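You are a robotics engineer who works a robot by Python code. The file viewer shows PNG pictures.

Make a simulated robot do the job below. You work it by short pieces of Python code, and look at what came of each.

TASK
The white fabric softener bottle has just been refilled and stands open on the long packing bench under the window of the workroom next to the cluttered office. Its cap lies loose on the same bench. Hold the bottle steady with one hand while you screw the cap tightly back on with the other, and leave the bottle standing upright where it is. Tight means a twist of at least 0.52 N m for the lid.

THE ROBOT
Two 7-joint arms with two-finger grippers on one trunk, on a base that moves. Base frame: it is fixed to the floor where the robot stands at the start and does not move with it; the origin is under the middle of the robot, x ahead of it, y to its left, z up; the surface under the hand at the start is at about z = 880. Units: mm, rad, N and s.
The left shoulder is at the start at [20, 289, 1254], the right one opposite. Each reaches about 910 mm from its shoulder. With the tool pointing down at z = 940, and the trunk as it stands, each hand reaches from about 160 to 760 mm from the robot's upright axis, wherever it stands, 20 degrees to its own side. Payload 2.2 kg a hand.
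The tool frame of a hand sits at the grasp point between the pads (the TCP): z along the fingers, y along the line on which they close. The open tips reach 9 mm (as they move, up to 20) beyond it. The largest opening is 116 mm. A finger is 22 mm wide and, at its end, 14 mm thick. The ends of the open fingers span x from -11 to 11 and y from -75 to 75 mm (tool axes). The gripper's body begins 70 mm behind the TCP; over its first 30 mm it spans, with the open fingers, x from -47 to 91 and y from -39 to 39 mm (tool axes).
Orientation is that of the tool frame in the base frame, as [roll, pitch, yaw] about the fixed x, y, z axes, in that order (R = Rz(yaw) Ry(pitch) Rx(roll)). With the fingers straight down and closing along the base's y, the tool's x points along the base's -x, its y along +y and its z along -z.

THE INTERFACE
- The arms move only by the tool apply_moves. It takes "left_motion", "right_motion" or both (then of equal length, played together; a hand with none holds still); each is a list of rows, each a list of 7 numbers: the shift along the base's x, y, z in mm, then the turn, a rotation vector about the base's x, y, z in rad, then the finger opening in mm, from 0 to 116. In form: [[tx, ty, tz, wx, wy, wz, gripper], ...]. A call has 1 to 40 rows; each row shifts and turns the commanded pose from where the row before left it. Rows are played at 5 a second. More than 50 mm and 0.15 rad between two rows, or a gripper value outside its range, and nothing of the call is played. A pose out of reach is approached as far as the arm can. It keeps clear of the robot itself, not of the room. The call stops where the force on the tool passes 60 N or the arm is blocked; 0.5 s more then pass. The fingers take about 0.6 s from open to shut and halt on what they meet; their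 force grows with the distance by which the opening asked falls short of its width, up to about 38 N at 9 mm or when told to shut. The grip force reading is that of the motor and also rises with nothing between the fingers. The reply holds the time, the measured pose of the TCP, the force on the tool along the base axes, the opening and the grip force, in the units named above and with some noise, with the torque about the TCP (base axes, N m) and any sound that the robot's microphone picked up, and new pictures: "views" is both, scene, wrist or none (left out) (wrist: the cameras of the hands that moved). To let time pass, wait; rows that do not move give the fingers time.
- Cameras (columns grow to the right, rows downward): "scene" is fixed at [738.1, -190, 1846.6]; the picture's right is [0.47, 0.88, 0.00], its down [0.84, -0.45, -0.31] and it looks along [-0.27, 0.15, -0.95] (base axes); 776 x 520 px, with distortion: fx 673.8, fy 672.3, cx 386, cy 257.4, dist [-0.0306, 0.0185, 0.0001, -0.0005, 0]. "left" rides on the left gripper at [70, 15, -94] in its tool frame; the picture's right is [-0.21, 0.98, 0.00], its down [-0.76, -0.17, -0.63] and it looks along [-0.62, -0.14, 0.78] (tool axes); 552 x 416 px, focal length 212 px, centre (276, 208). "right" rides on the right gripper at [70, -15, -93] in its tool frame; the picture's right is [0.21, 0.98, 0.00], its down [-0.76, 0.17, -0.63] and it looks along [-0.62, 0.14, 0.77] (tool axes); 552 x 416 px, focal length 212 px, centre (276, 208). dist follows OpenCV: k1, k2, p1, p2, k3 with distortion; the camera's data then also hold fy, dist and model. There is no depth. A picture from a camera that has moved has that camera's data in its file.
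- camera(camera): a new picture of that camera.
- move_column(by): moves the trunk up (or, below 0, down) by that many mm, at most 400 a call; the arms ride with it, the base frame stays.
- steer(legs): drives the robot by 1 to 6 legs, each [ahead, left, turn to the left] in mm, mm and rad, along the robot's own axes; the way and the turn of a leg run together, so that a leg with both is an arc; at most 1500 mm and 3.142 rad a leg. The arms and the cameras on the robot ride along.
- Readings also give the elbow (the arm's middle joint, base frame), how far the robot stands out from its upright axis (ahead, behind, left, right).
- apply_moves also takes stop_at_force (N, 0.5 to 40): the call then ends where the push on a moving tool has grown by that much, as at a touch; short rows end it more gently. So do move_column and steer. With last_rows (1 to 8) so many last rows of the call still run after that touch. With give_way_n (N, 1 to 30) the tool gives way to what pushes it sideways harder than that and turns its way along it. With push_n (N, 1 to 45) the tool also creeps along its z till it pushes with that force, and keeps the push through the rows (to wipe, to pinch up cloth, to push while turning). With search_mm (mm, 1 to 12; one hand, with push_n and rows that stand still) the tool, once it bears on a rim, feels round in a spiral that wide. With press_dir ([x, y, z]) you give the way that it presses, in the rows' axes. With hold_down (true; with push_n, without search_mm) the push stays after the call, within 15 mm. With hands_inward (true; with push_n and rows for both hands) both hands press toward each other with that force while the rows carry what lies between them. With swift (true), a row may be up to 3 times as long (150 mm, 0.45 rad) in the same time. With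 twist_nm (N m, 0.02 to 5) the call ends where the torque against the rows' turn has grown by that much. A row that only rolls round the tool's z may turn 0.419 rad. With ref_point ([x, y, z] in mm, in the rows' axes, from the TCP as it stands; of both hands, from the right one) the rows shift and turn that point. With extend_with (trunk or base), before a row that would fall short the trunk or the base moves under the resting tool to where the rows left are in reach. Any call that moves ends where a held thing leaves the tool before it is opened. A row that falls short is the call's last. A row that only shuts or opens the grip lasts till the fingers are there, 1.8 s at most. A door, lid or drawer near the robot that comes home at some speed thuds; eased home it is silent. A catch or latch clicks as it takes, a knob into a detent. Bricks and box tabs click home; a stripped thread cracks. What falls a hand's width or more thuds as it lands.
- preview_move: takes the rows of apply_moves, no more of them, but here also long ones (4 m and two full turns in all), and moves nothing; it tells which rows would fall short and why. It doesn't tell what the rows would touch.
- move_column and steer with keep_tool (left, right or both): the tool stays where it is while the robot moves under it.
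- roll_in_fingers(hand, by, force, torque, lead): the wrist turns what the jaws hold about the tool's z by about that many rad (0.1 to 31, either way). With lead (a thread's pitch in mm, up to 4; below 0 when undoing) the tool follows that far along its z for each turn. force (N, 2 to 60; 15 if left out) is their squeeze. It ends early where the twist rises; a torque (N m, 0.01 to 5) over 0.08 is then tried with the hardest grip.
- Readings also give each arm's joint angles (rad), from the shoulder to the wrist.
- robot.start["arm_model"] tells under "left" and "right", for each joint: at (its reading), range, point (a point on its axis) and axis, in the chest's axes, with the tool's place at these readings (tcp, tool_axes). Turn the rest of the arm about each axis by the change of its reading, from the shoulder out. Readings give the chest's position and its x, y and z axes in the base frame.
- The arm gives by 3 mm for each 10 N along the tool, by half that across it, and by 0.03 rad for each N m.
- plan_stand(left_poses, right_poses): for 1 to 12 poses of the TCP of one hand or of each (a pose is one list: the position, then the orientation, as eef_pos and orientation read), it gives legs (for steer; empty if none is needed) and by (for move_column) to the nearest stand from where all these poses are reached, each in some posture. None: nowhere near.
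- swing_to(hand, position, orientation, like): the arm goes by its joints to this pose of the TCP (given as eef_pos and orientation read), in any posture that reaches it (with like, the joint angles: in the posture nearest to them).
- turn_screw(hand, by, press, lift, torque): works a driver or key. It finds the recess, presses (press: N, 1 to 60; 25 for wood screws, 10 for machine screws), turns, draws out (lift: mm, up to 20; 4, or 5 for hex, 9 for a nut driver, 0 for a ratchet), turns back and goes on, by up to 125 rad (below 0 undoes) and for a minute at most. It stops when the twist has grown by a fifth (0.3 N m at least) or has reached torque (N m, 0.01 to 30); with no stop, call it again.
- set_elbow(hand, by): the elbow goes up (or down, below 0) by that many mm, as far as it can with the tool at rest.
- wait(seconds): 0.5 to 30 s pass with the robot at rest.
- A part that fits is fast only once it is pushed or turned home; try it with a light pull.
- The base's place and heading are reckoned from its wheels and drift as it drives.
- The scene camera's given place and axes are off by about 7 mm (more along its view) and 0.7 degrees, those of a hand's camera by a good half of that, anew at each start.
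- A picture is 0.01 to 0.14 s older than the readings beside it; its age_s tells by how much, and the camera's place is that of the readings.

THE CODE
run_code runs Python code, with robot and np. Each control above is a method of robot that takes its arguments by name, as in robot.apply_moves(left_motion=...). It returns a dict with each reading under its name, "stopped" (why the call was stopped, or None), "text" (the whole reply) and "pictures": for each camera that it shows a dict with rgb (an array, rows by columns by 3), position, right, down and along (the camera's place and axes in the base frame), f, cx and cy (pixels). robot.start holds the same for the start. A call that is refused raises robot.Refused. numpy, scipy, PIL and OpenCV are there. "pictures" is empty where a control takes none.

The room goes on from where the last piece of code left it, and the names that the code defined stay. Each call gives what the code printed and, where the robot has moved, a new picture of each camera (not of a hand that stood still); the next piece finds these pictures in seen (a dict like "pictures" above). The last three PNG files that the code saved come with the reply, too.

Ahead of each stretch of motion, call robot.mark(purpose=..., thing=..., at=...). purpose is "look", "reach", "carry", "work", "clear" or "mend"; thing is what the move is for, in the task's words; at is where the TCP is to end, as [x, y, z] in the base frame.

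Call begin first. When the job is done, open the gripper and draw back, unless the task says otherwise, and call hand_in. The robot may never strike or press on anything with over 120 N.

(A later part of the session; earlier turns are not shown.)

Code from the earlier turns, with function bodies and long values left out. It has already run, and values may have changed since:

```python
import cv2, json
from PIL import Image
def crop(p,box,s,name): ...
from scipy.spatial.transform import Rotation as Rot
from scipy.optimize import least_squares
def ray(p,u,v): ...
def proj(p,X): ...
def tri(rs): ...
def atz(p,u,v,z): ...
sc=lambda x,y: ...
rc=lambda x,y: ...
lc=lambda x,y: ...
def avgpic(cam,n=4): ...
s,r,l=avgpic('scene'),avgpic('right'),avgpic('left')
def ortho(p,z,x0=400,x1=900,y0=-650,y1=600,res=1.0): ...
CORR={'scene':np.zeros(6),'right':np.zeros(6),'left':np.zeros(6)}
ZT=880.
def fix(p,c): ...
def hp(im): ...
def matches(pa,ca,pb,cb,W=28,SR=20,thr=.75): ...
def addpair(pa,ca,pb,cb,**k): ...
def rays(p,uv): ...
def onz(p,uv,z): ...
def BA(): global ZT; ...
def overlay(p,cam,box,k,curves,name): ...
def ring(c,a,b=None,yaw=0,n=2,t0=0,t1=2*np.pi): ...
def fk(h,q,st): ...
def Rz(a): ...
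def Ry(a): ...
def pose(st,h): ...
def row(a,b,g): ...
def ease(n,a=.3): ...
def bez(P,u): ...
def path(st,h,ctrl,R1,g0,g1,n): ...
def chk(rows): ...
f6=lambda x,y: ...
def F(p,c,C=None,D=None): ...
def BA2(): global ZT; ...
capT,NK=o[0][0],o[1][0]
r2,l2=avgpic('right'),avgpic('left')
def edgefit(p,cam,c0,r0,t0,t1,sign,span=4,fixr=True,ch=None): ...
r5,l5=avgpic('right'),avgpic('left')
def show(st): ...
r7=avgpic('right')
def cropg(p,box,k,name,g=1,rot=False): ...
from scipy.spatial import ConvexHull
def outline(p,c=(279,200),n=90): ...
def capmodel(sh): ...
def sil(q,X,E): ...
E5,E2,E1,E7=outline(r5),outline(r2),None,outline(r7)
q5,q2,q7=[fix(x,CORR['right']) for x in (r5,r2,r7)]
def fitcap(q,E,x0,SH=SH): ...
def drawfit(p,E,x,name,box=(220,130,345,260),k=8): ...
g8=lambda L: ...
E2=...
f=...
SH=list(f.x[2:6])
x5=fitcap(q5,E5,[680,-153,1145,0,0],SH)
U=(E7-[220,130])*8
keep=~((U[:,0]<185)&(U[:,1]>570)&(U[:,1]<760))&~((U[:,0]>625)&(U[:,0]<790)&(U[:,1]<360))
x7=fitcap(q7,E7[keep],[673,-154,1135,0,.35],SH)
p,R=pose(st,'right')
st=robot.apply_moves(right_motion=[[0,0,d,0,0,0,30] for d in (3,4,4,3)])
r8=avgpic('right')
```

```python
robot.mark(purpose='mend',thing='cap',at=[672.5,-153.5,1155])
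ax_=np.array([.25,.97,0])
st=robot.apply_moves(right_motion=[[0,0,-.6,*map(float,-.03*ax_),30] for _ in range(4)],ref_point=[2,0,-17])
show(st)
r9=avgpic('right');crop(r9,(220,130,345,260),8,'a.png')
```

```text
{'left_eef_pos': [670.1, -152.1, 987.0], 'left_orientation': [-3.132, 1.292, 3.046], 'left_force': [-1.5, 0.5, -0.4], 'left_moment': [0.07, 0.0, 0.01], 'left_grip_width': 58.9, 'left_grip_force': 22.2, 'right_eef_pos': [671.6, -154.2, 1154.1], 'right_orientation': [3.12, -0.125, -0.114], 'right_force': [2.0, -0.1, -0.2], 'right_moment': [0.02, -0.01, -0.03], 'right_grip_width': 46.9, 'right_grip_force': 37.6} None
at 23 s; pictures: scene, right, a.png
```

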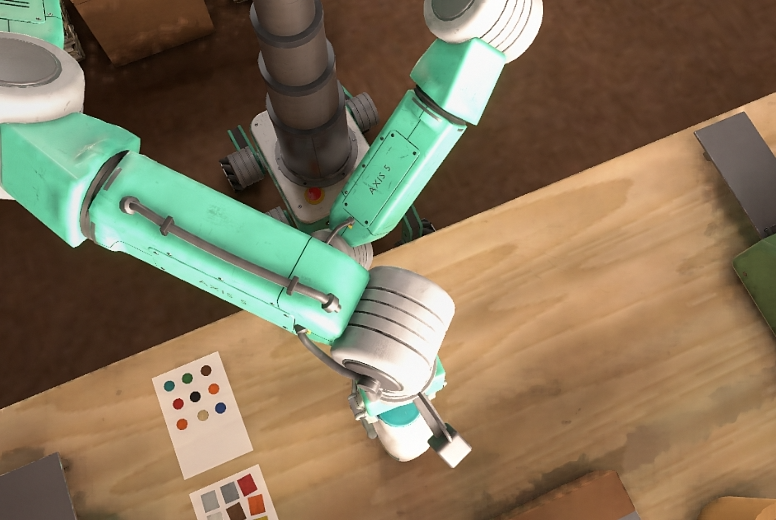

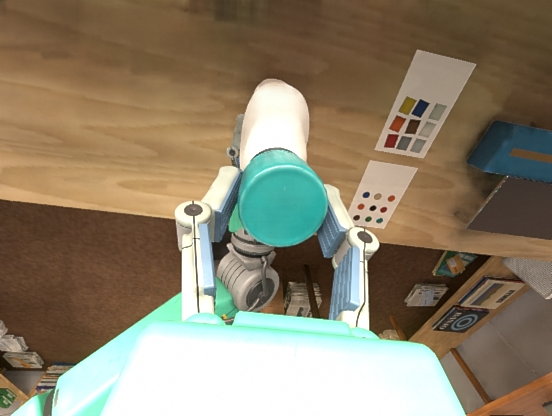

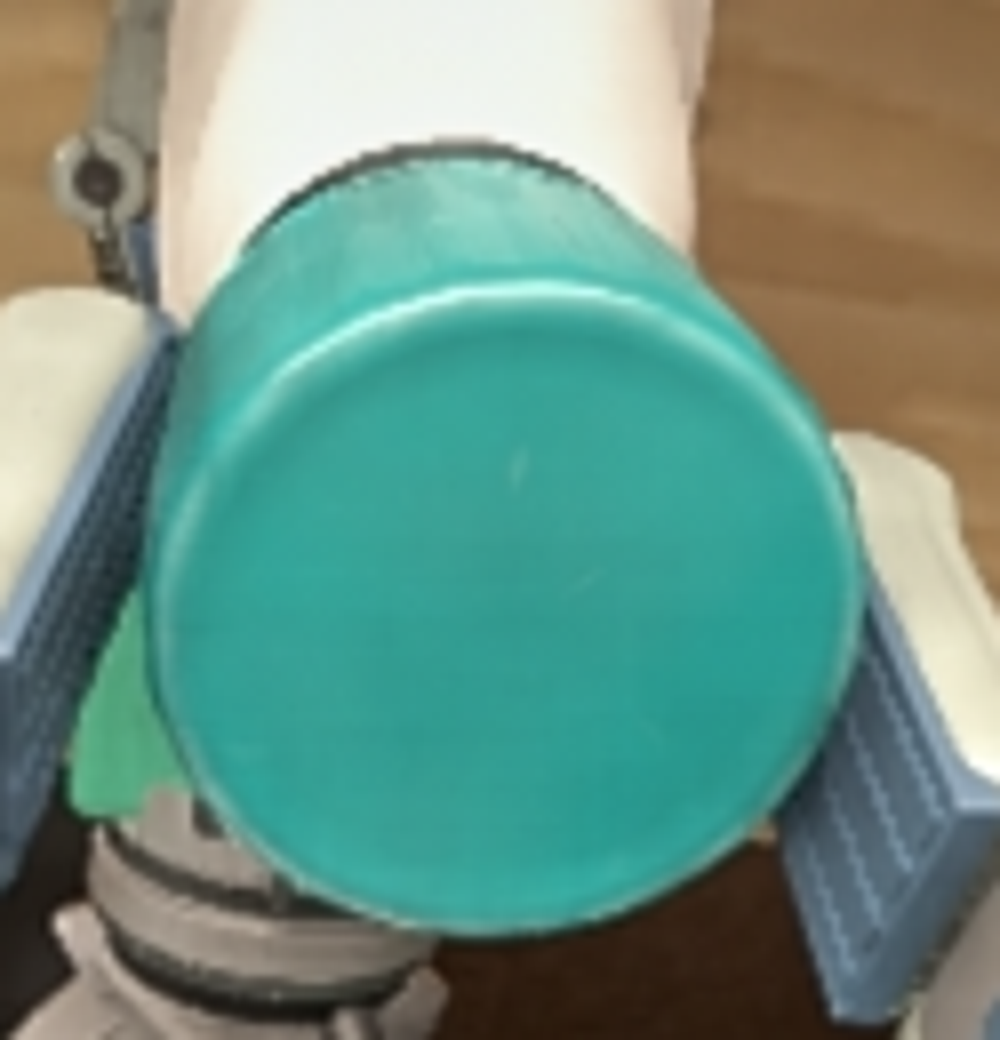

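```python
E9=outline(r9);U=(E9-[220,130])*8;keep=~((U[:,0]<215)&(U[:,1]>570)&(U[:,1]<830))
x9=fitcap(fix(r9,CORR['right']),E9[keep],[675,-154,1131,0,.15],SH);print(x9)
p,R=pose(st,'right');cb=x9[0][:3];print('in tool',R.inv().apply(cb-p),R.inv().apply(Rot.from_rotvec([*x9[0][3:],0]).apply([0,0,1])))
th=np.arcsin(R.inv().apply(Rot.from_rotvec([*x9[0][3:],0]).apply([0,0,1]))[0])
assert .2<th<.33
RT=Rot.from_euler('xyz',[np.pi-.005,-th,st['right_orientation'][2]]);w=(RT*R.inv()).as_rotvec();print(w)
robot.mark(purpose='mend',thing='cap',at=[668,-153,1140])
rows=[[0,.15,0,*map(float,w/4),30] for _ in range(4)]+[[0,0,-2.5,0,0,0,30]]*8
st=robot.apply_moves(right_motion=rows,ref_point=(cb+[0.5,0,5]-p).tolist(),stop_at_force=5)
show(st)
r10=avgpic('right');crop(r10,(220,130,345,260),8,'a.png')
CB=R.inv().apply(cb-p);p,R=pose(st,'right');print('cap bottom',p+R.apply(CB))
```

```text
(array([ 673.83  , -155.2874, 1131.9808,    0.0301,    0.1515]), np.float64(0.26432443850097576))
in tool [-0.4367  0.3463 22.2509] [ 0.2753  0.0333 -0.9608]
[-0.0013 -0.1547  0.0033]
{'left_eef_pos': [670.1, -152.1, 986.9], 'left_orientation': [-3.134, 1.292, 3.044], 'left_force': [0.2, -0.5, 0.2], 'left_moment': [0.1, -0.03, 0.03], 'left_grip_width': 58.9, 'left_grip_force': 22.5, 'right_eef_pos': [669.2, -152.5, 1137.5], 'right_orientation': [3.126, -0.28, -0.115], 'right_force': [1.0, 0.1, 0.3], 'right_moment': [-0.26, 0.0, 0.03], 'right_grip_width': 46.9, 'right_grip_force': 38.1} stopped in row 12 (right hand): the force on the tool changed by as much as was asked; the commanded pose now lies on the row's line, as far along as the tool got
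cap bottom [ 674.8098 -153.8458 1116.0027]
at 26 s; pictures: scene, right, a.png
```

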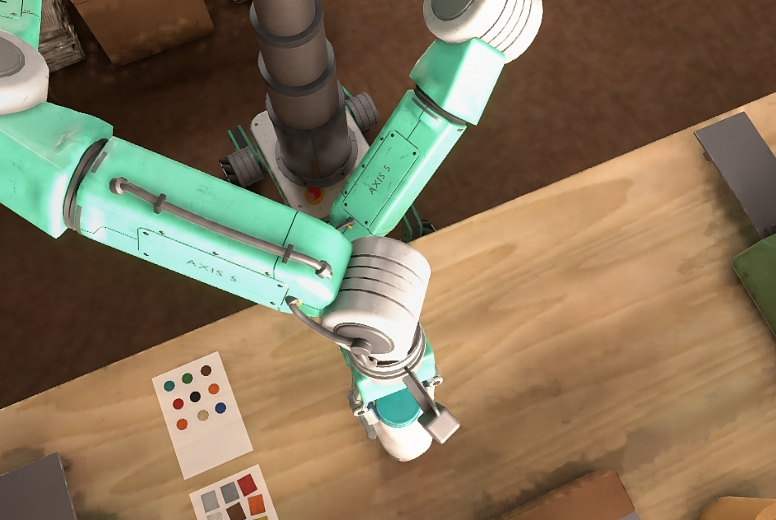

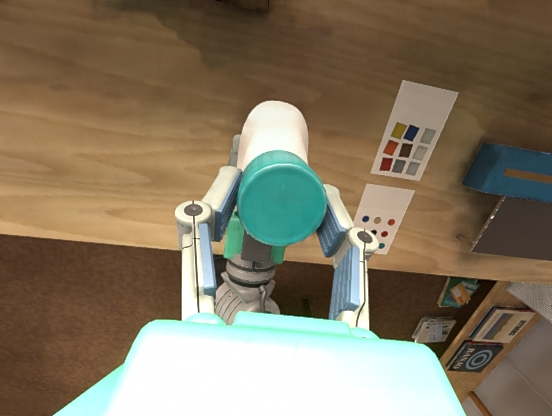

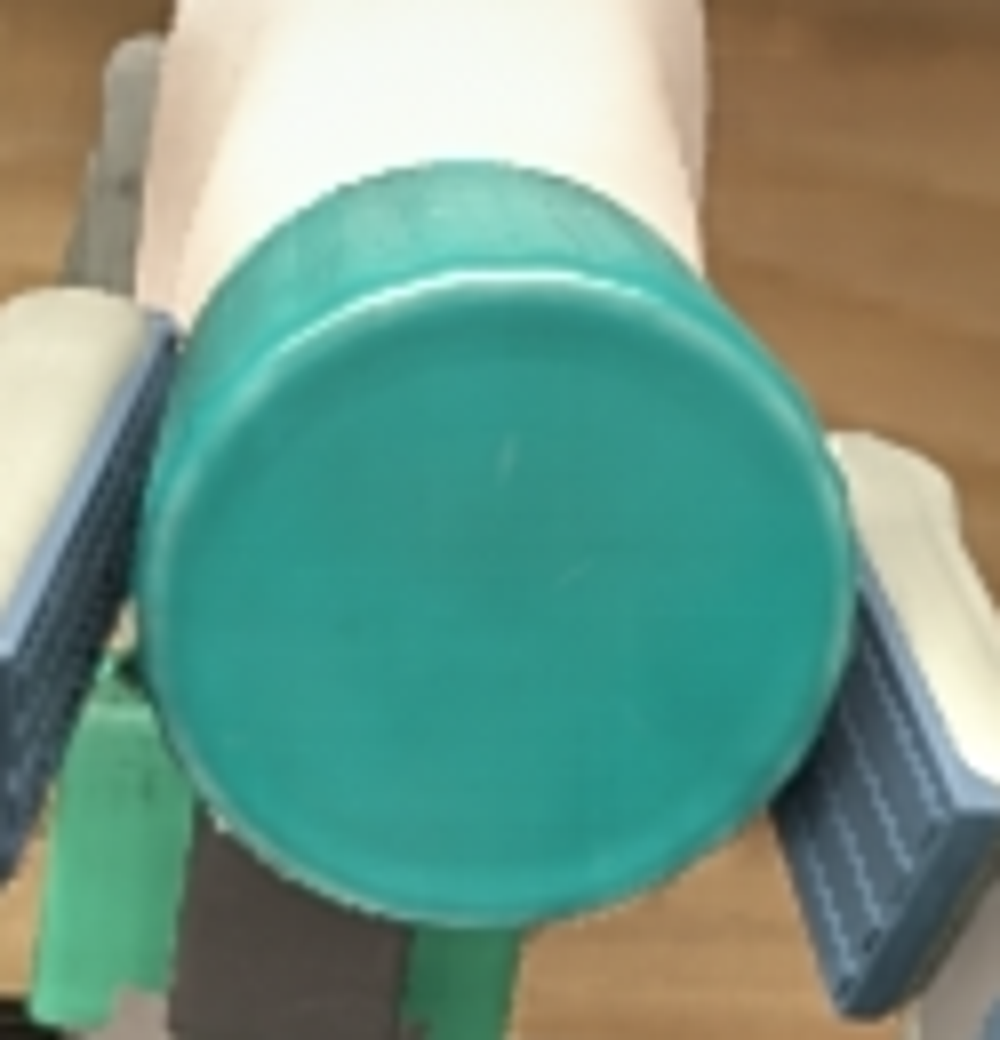

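```python
RV=Rot.from_euler('xyz',[np.pi,0,0.05])
T=[674.5,-153.4,1138.5]
robot.mark(purpose='mend',thing='cap',at=T)
rr=[[0]*6+[60]]+path(st,'right',[T],RV,60,60,4);chk(rr)
st=robot.apply_moves(right_motion=rr)
show(st)
r11=avgpic('right');E=outline(r11)
x=fitcap(fix(r11,CORR['right']),E,[675,-154,1116,0,0],SH);print(x);drawfit(r11,E,x[0],'a.png')
f=least_squares(lambda x:sil(fix(r11,CORR['right']),capmodel(SH)+x,E),x[0][:3],loss='cauchy',f_scale=.4);print('level fit',f.x,np.median(abs(f.fun)))
```

```text
5 1.7 0.101
{'left_eef_pos': [670.3, -152.8, 986.8], 'left_orientation': [-3.114, 1.291, 3.066], 'left_force': [0.3, 1.1, -1.0], 'left_moment': [-0.1, 0.05, 0.02], 'left_grip_width': 58.9, 'left_grip_force': 21.6, 'right_eef_pos': [674.9, -153.8, 1139.3], 'right_orientation': [-3.13, 0.003, 0.054], 'right_force': [0.3, -0.1, 0.2], 'right_moment': [0.03, -0.03, -0.02], 'right_grip_width': 58.8, 'right_grip_force': 0.1} None
(array([ 674.05  , -152.8189, 1113.2509,   -0.0143,    0.0404]), np.float64(0.15625258350126714))
level fit [ 674.3549 -152.7417 1113.1248] 0.1606448297018943
at 27 s; pictures: scene, right, a.png
```

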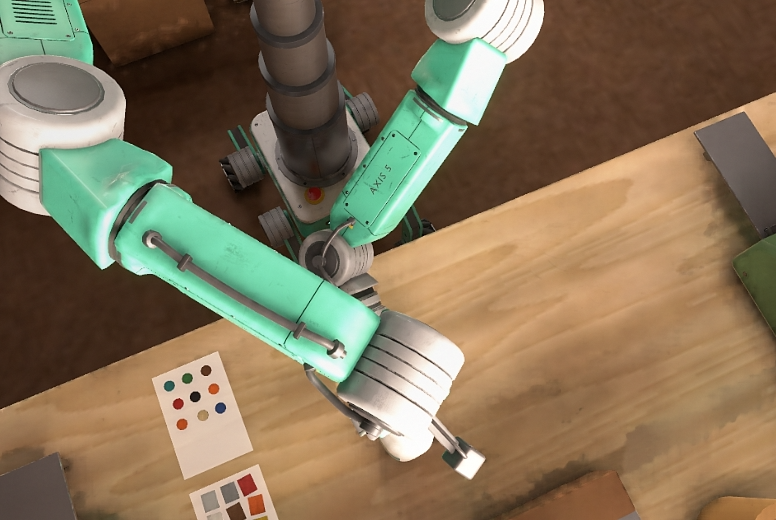

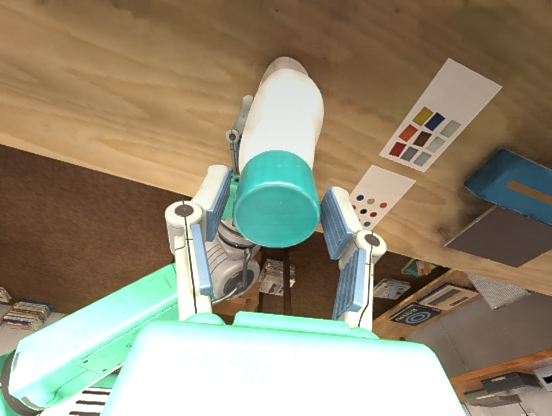

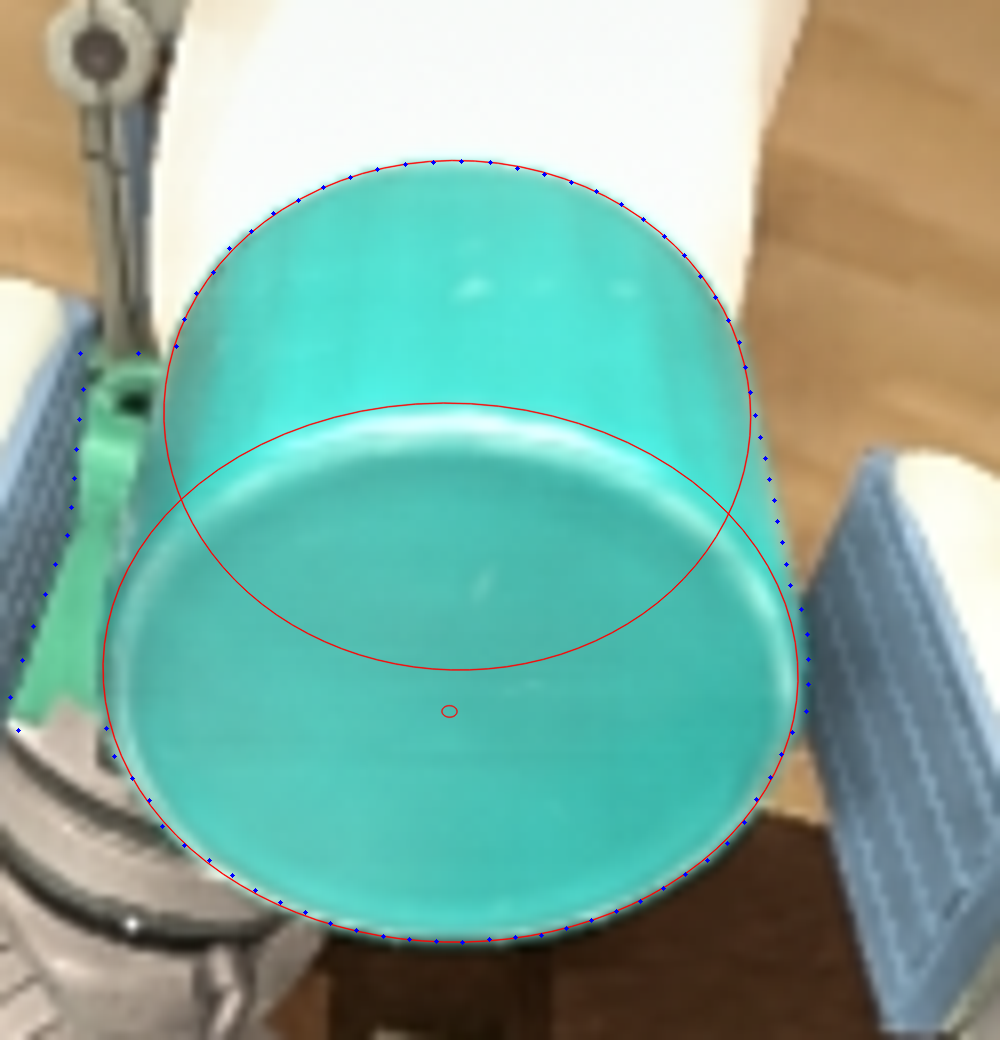

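```python
robot.mark(purpose='work',thing='cap',at=[674.4,-152.9,1136])
p,R=pose(st,'right');w=(RV*R.inv()).as_rotvec()
st=robot.apply_moves(right_motion=[[-.5,.8,-2,float(w[0]*.7),float(w[1]),0,52],[0]*6+[30]],left_motion=[[0]*6+[51]]*2)
show(st)
rows=[[0,0,0,0,0,-a,30] for a in [.1]+[.2]*16]
st=robot.apply_moves(right_motion=rows,push_n=4,twist_nm=.25)
print(st['text'])
```

```text
{'left_eef_pos': [670.3, -152.8, 986.8], 'left_orientation': [-3.114, 1.291, 3.066], 'left_force': [0.1, 0.8, 0.1], 'left_moment': [-0.04, -0.02, -0.02], 'left_grip_width': 58.9, 'left_grip_force': 37.2, 'right_eef_pos': [673.5, -153.1, 1137.1], 'right_orientation': [-3.139, 0.002, 0.054], 'right_force': [0.3, 0.3, 1.4], 'right_moment': [0.05, -0.01, 0.0], 'right_grip_width': 47.4, 'right_grip_force': 37.4} None
time: 32.1
left_eef_pos: [670.0, -153.4, 985.4]
left_orientation: [-3.124, 1.29, 3.052]
left_force: [-0.4, 0.9, 0.5]
left_moment: [0.01, 0.02, -0.04]
left_grip_width: 58.9
left_grip_force: 37.0
left_joint angles: [1.574, -0.403, 0.791, 0.993, -2.672, -1.051, 2.15]
left_elbow: [347.4, 126.4, 1236.3]
right_eef_pos: [674.9, -154.2, 1135.8]
right_orientation: [3.138, 0.003, 3.034]
right_force: [2.5, 0.1, 4.2]
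right_moment: [0.0, -0.12, 0.03]
right_grip_width: 47.4
right_grip_force: 37.7
right_joint angles: [2.058, -0.023, 0.504, 0.806, -0.445, -1.323, 0.492]
right_elbow: [352.9, -269.9, 1399.2]
right joints allow a turn about the tool's z of: [2.793, -3.665]
trunk travel left (down, up): [-397.0, 93.0]
robot x, y, heading: [1.6, -1.7, -0.001]
stands out: [725.0, 274.0, 362.0, 355.0]
chest position: [7.0, -2.3, 1252.3]
chest axes: [[1.0, 0.0, -0.0052], [0.0, 1.0, 0.0015], [0.0052, -0.0015, 1.0]]
at 32 s; pictures: scene, right
```

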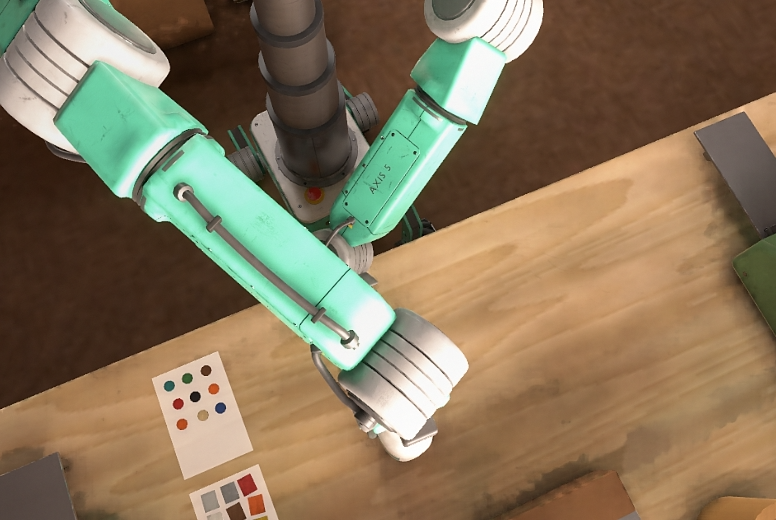

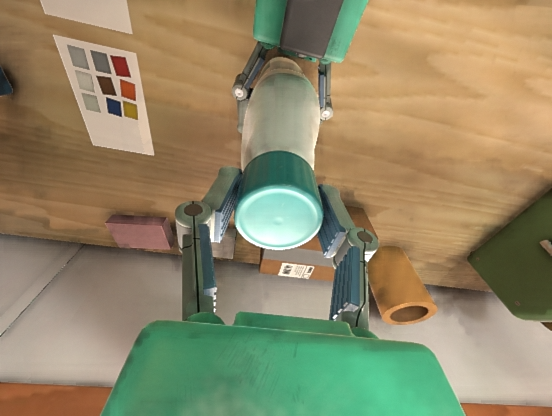

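```python
rows=[[0,0,0,0,0,-.125,30]]*20
st=robot.apply_moves(right_motion=rows,push_n=4,twist_nm=.3)
print(st['text'])
```

```text
time: 34.6
left_eef_pos: [669.8, -151.8, 986.9]
left_orientation: [-3.125, 1.288, 3.059]
left_force: [0.4, -0.8, 0.0]
left_moment: [0.14, -0.03, 0.44]
left_grip_width: 58.9
left_grip_force: 36.7
left_joint angles: [1.574, -0.403, 0.792, 0.995, -2.667, -1.054, 2.149]
left_elbow: [347.4, 126.4, 1236.3]
right_eef_pos: [674.1, -154.0, 1134.5]
right_orientation: [3.139, -0.006, 1.93]
right_force: [1.0, 1.5, -0.7]
right_moment: [0.1, 0.03, -0.51]
right_grip_width: 47.4
right_grip_force: 38.1
right_joint angles: [2.093, -0.099, 0.297, 0.81, -0.213, -1.293, 1.506]
right_elbow: [346.3, -242.6, 1404.0]
right joints allow a turn about the tool's z of: [1.745, -4.712]
trunk travel left (down, up): [-397.0, 93.0]
robot x, y, heading: [1.5, -1.7, -0.001]
stands out: [723.0, 274.0, 362.0, 353.0]
chest position: [7.2, -2.2, 1252.2]
chest axes: [[1.0, 0.0, -0.0054], [0.0, 1.0, 0.0015], [0.0054, -0.0015, 1.0]]
stopped in row 11 (right hand): the torque grew by the amount asked; the commanded pose is now the measured one
at 35 s; pictures: scene, right
```

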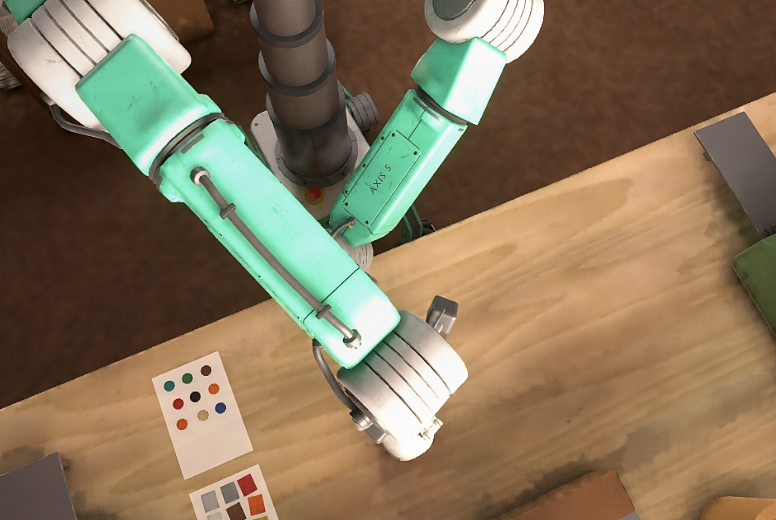

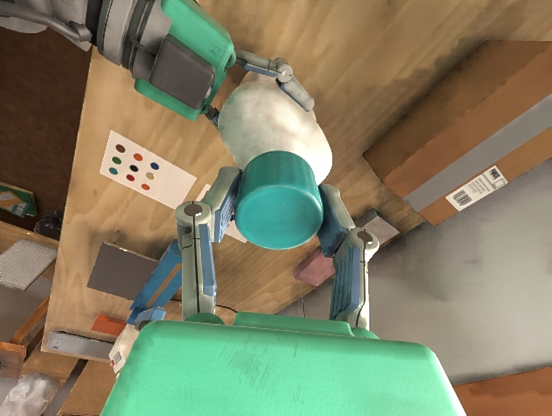

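```python
r12=avgpic('right')
st=robot.apply_moves(right_motion=[[0,0,-.3,0,0,-.03,30]]*3);show(st)
for i in range(4):
    if st['right_moment'][2]>.68 or 'sound' in st['text']: break
    st=robot.apply_moves(right_motion=[[0,0,0,0,0,-.02,30]]*2);show(st)
print(st['text'])
```

```text
{'left_eef_pos': [668.9, -152.6, 985.9], 'left_orientation': [-3.104, 1.287, 3.044], 'left_force': [1.6, 0.5, 0.3], 'left_moment': [-0.06, 0.05, -0.54], 'left_grip_width': 58.9, 'left_grip_force': 37.2, 'right_eef_pos': [674.1, -154.1, 1134.5], 'right_orientation': [-3.142, -0.002, 1.877], 'right_force': [1.0, -1.4, 1.7], 'right_moment': [0.02, 0.02, 0.55], 'right_grip_width': 47.4, 'right_grip_force': 38.1} None
{'left_eef_pos': [669.0, -152.7, 985.9], 'left_orientation': [-3.106, 1.287, 3.043], 'left_force': [0.5, 0.7, -0.5], 'left_moment': [0.03, 0.07, -0.61], 'left_grip_width': 58.9, 'left_grip_force': 37.2, 'right_eef_pos': [674.3, -154.2, 1134.4], 'right_orientation': [-3.139, 0.0, 1.838], 'right_force': [1.1, -1.4, 2.1], 'right_moment': [-0.01, 0.01, 0.64], 'right_grip_width': 47.4, 'right_grip_force': 37.9} None
{'left_eef_pos': [668.9, -152.7, 985.9], 'left_orientation': [-3.106, 1.287, 3.041], 'left_force': [0.3, 0.2, 0.2], 'left_moment': [-0.04, 0.08, -0.7], 'left_grip_width': 58.9, 'left_grip_force': 37.2, 'right_eef_pos': [674.2, -154.2, 1134.4], 'right_orientation': [-3.141, -0.001, 1.798], 'right_force': [1.3, -0.2, 3.2], 'right_moment': [-0.01, 0.0, 0.72], 'right_grip_width': 47.4, 'right_grip_force': 37.4} None
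time: 36.9
left_eef_pos: [668.9, -152.7, 985.9]
left_orientation: [-3.106, 1.287, 3.041]
left_force: [0.3, 0.2, 0.2]
left_moment: [-0.04, 0.08, -0.7]
left_grip_width: 58.9
left_grip_force: 37.2
left_joint angles: [1.585, -0.387, 0.789, 1.021, -2.695, -1.026, 2.169]
left_elbow: [350.5, 132.7, 1236.7]
right_eef_pos: [674.2, -154.2, 1134.4]
right_orientation: [-3.141, -0.001, 1.798]
right_force: [1.3, -0.2, 3.2]
right_moment: [-0.01, 0.0, 0.72]
right_grip_width: 47.4
right_grip_force: 37.4
right_joint angles: [2.093, -0.113, 0.269, 0.805, -0.185, -1.295, 1.625]
right_elbow: [348.7, -239.5, 1409.4]
right joints allow a turn about the tool's z of: [1.571, -4.887]
trunk travel left (down, up): [-397.0, 93.0]
robot x, y, heading: [1.6, -1.7, -0.001]
stands out: [723.0, 274.0, 361.0, 354.0]
chest position: [7.1, -2.7, 1252.3]
chest axes: [[1.0, 0.0, -0.0053], [0.0, 1.0, 0.0018], [0.0053, -0.0018, 1.0]]
at 37 s; pictures: scene, right
```

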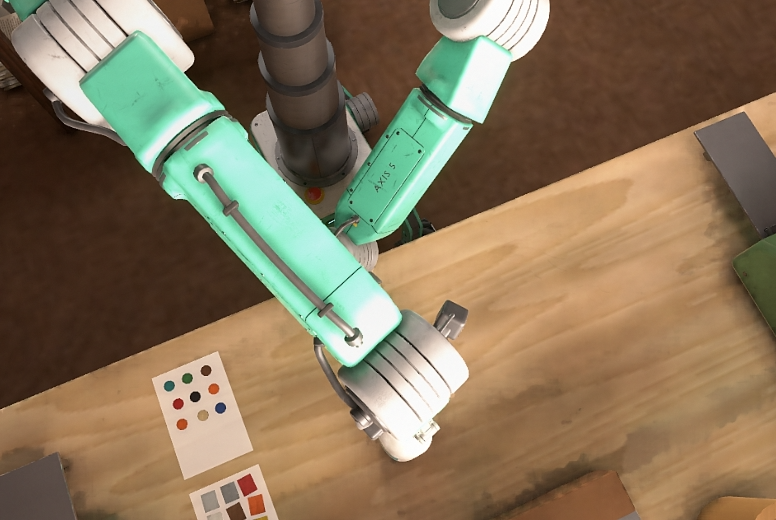

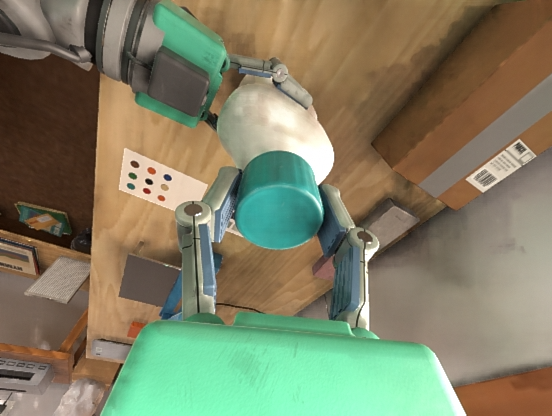

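```python
TR=[585,-250,1235]
robot.mark(purpose='clear',thing='white fabric softener bottle',at=TR)
pl,Rl=pose(st,'left');p,R=pose(st,'right')
rr=[[0]*6+[g] for g in (55,68,76,80)]+path(st,'right',[(p[0],p[1],1225),TR],R,80,80,11)
ll=[[0]*6+[g] for g in (51,51,51,64,78,92,96)]+path(st,'left',[pl-135*Rl.apply([0,0,1])],Rl,96,96,8)
chk(rr);chk(ll)
pv=robot.preview_move(left_motion=ll,right_motion=rr)['text'];print(pv)
if 'every row' in pv:
    st=robot.apply_moves(left_motion=ll,right_motion=rr);print(st['text'])
    sf,rf,lf=avgpic('scene'),avgpic('right'),avgpic('left')
    Image.fromarray(np.hstack([s['rgb'][330:480,340:460],sf['rgb'][330:480,340:460]])).resize((1200,750),Image.BICUBIC).save('a.png')
    cropg(lf,(210,20,360,310),4,'b.png',.7,True)
```

```text
15 21.4 0.0
15 21.4 0.0
every row is in reach
time: 41.0
left_eef_pos: [541.5, -135.9, 1025.0]
left_orientation: [-3.108, 1.29, 3.057]
left_force: [0.7, -0.7, 0.6]
left_moment: [-0.03, -0.02, -0.01]
left_grip_width: 94.5
left_grip_force: 0.0
left_joint angles: [1.787, -0.335, 0.887, 1.587, -2.637, -1.424, 2.313]
left_elbow: [354.8, 145.6, 1306.1]
right_eef_pos: [584.1, -250.2, 1235.3]
right_orientation: [3.14, 0.0, 1.776]
right_force: [0.2, 1.0, 1.0]
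right_moment: [0.01, 0.02, 0.0]
right_grip_width: 78.0
right_grip_force: 0.1
right_joint angles: [2.517, 0.084, 0.237, 1.319, -0.222, -1.225, 1.588]
right_elbow: [255.9, -312.5, 1529.9]
left joints allow a turn about the tool's z of: [0.349, -0.873]
right joints allow a turn about the tool's z of: [1.745, -5.061]
trunk travel left (down, up): [-397.0, 93.0]
robot x, y, heading: [1.5, -1.7, -0.001]
stands out: [642.0, 274.0, 359.0, 378.0]
chest position: [5.5, -3.0, 1251.2]
chest axes: [[1.0, 0.0, -0.0046], [0.0, 1.0, 0.0022], [0.0046, -0.0022, 1.0]]
at 41 s; pictures: scene, right, left, a.png, b.png
```

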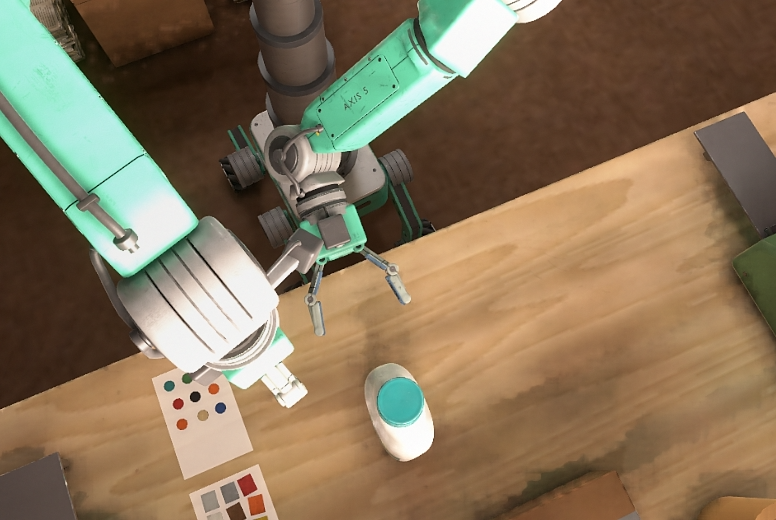

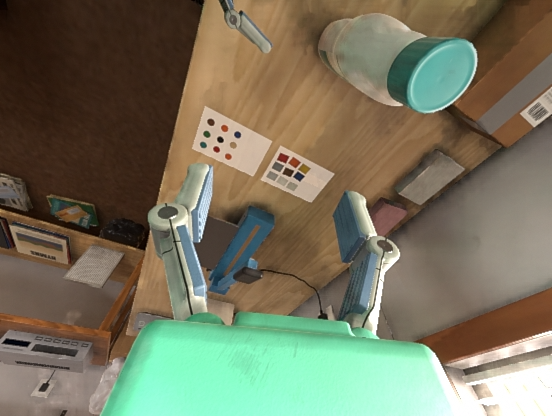

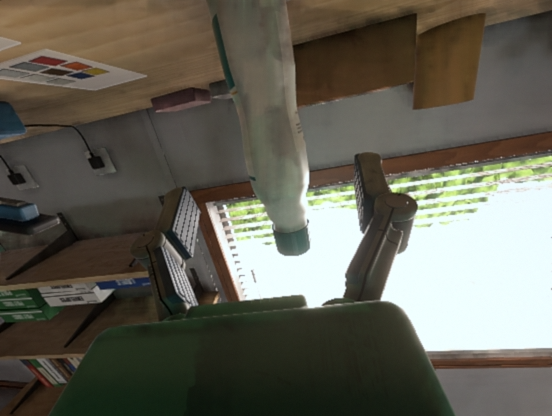

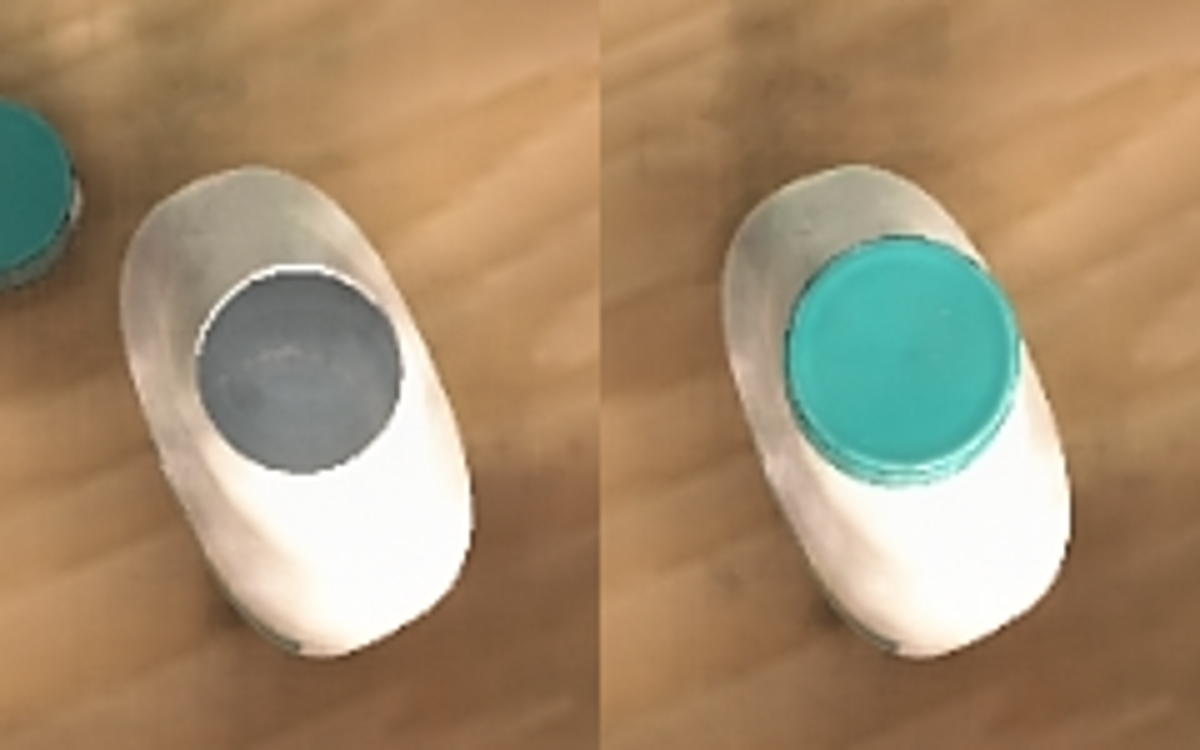

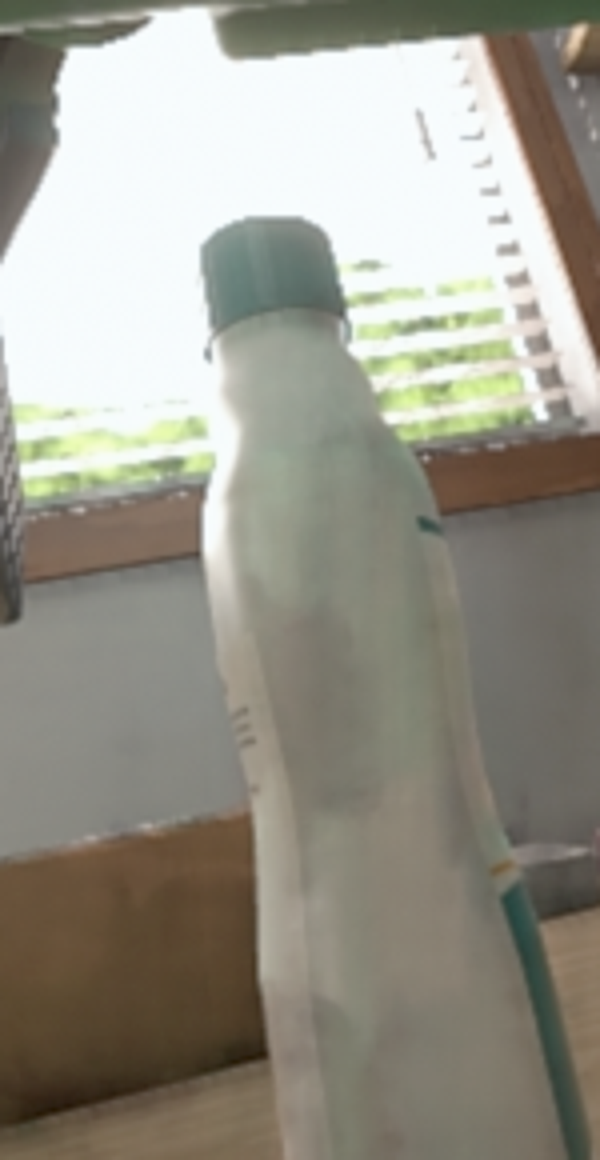

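Request:
hand_in()

```text
Handed in.
```

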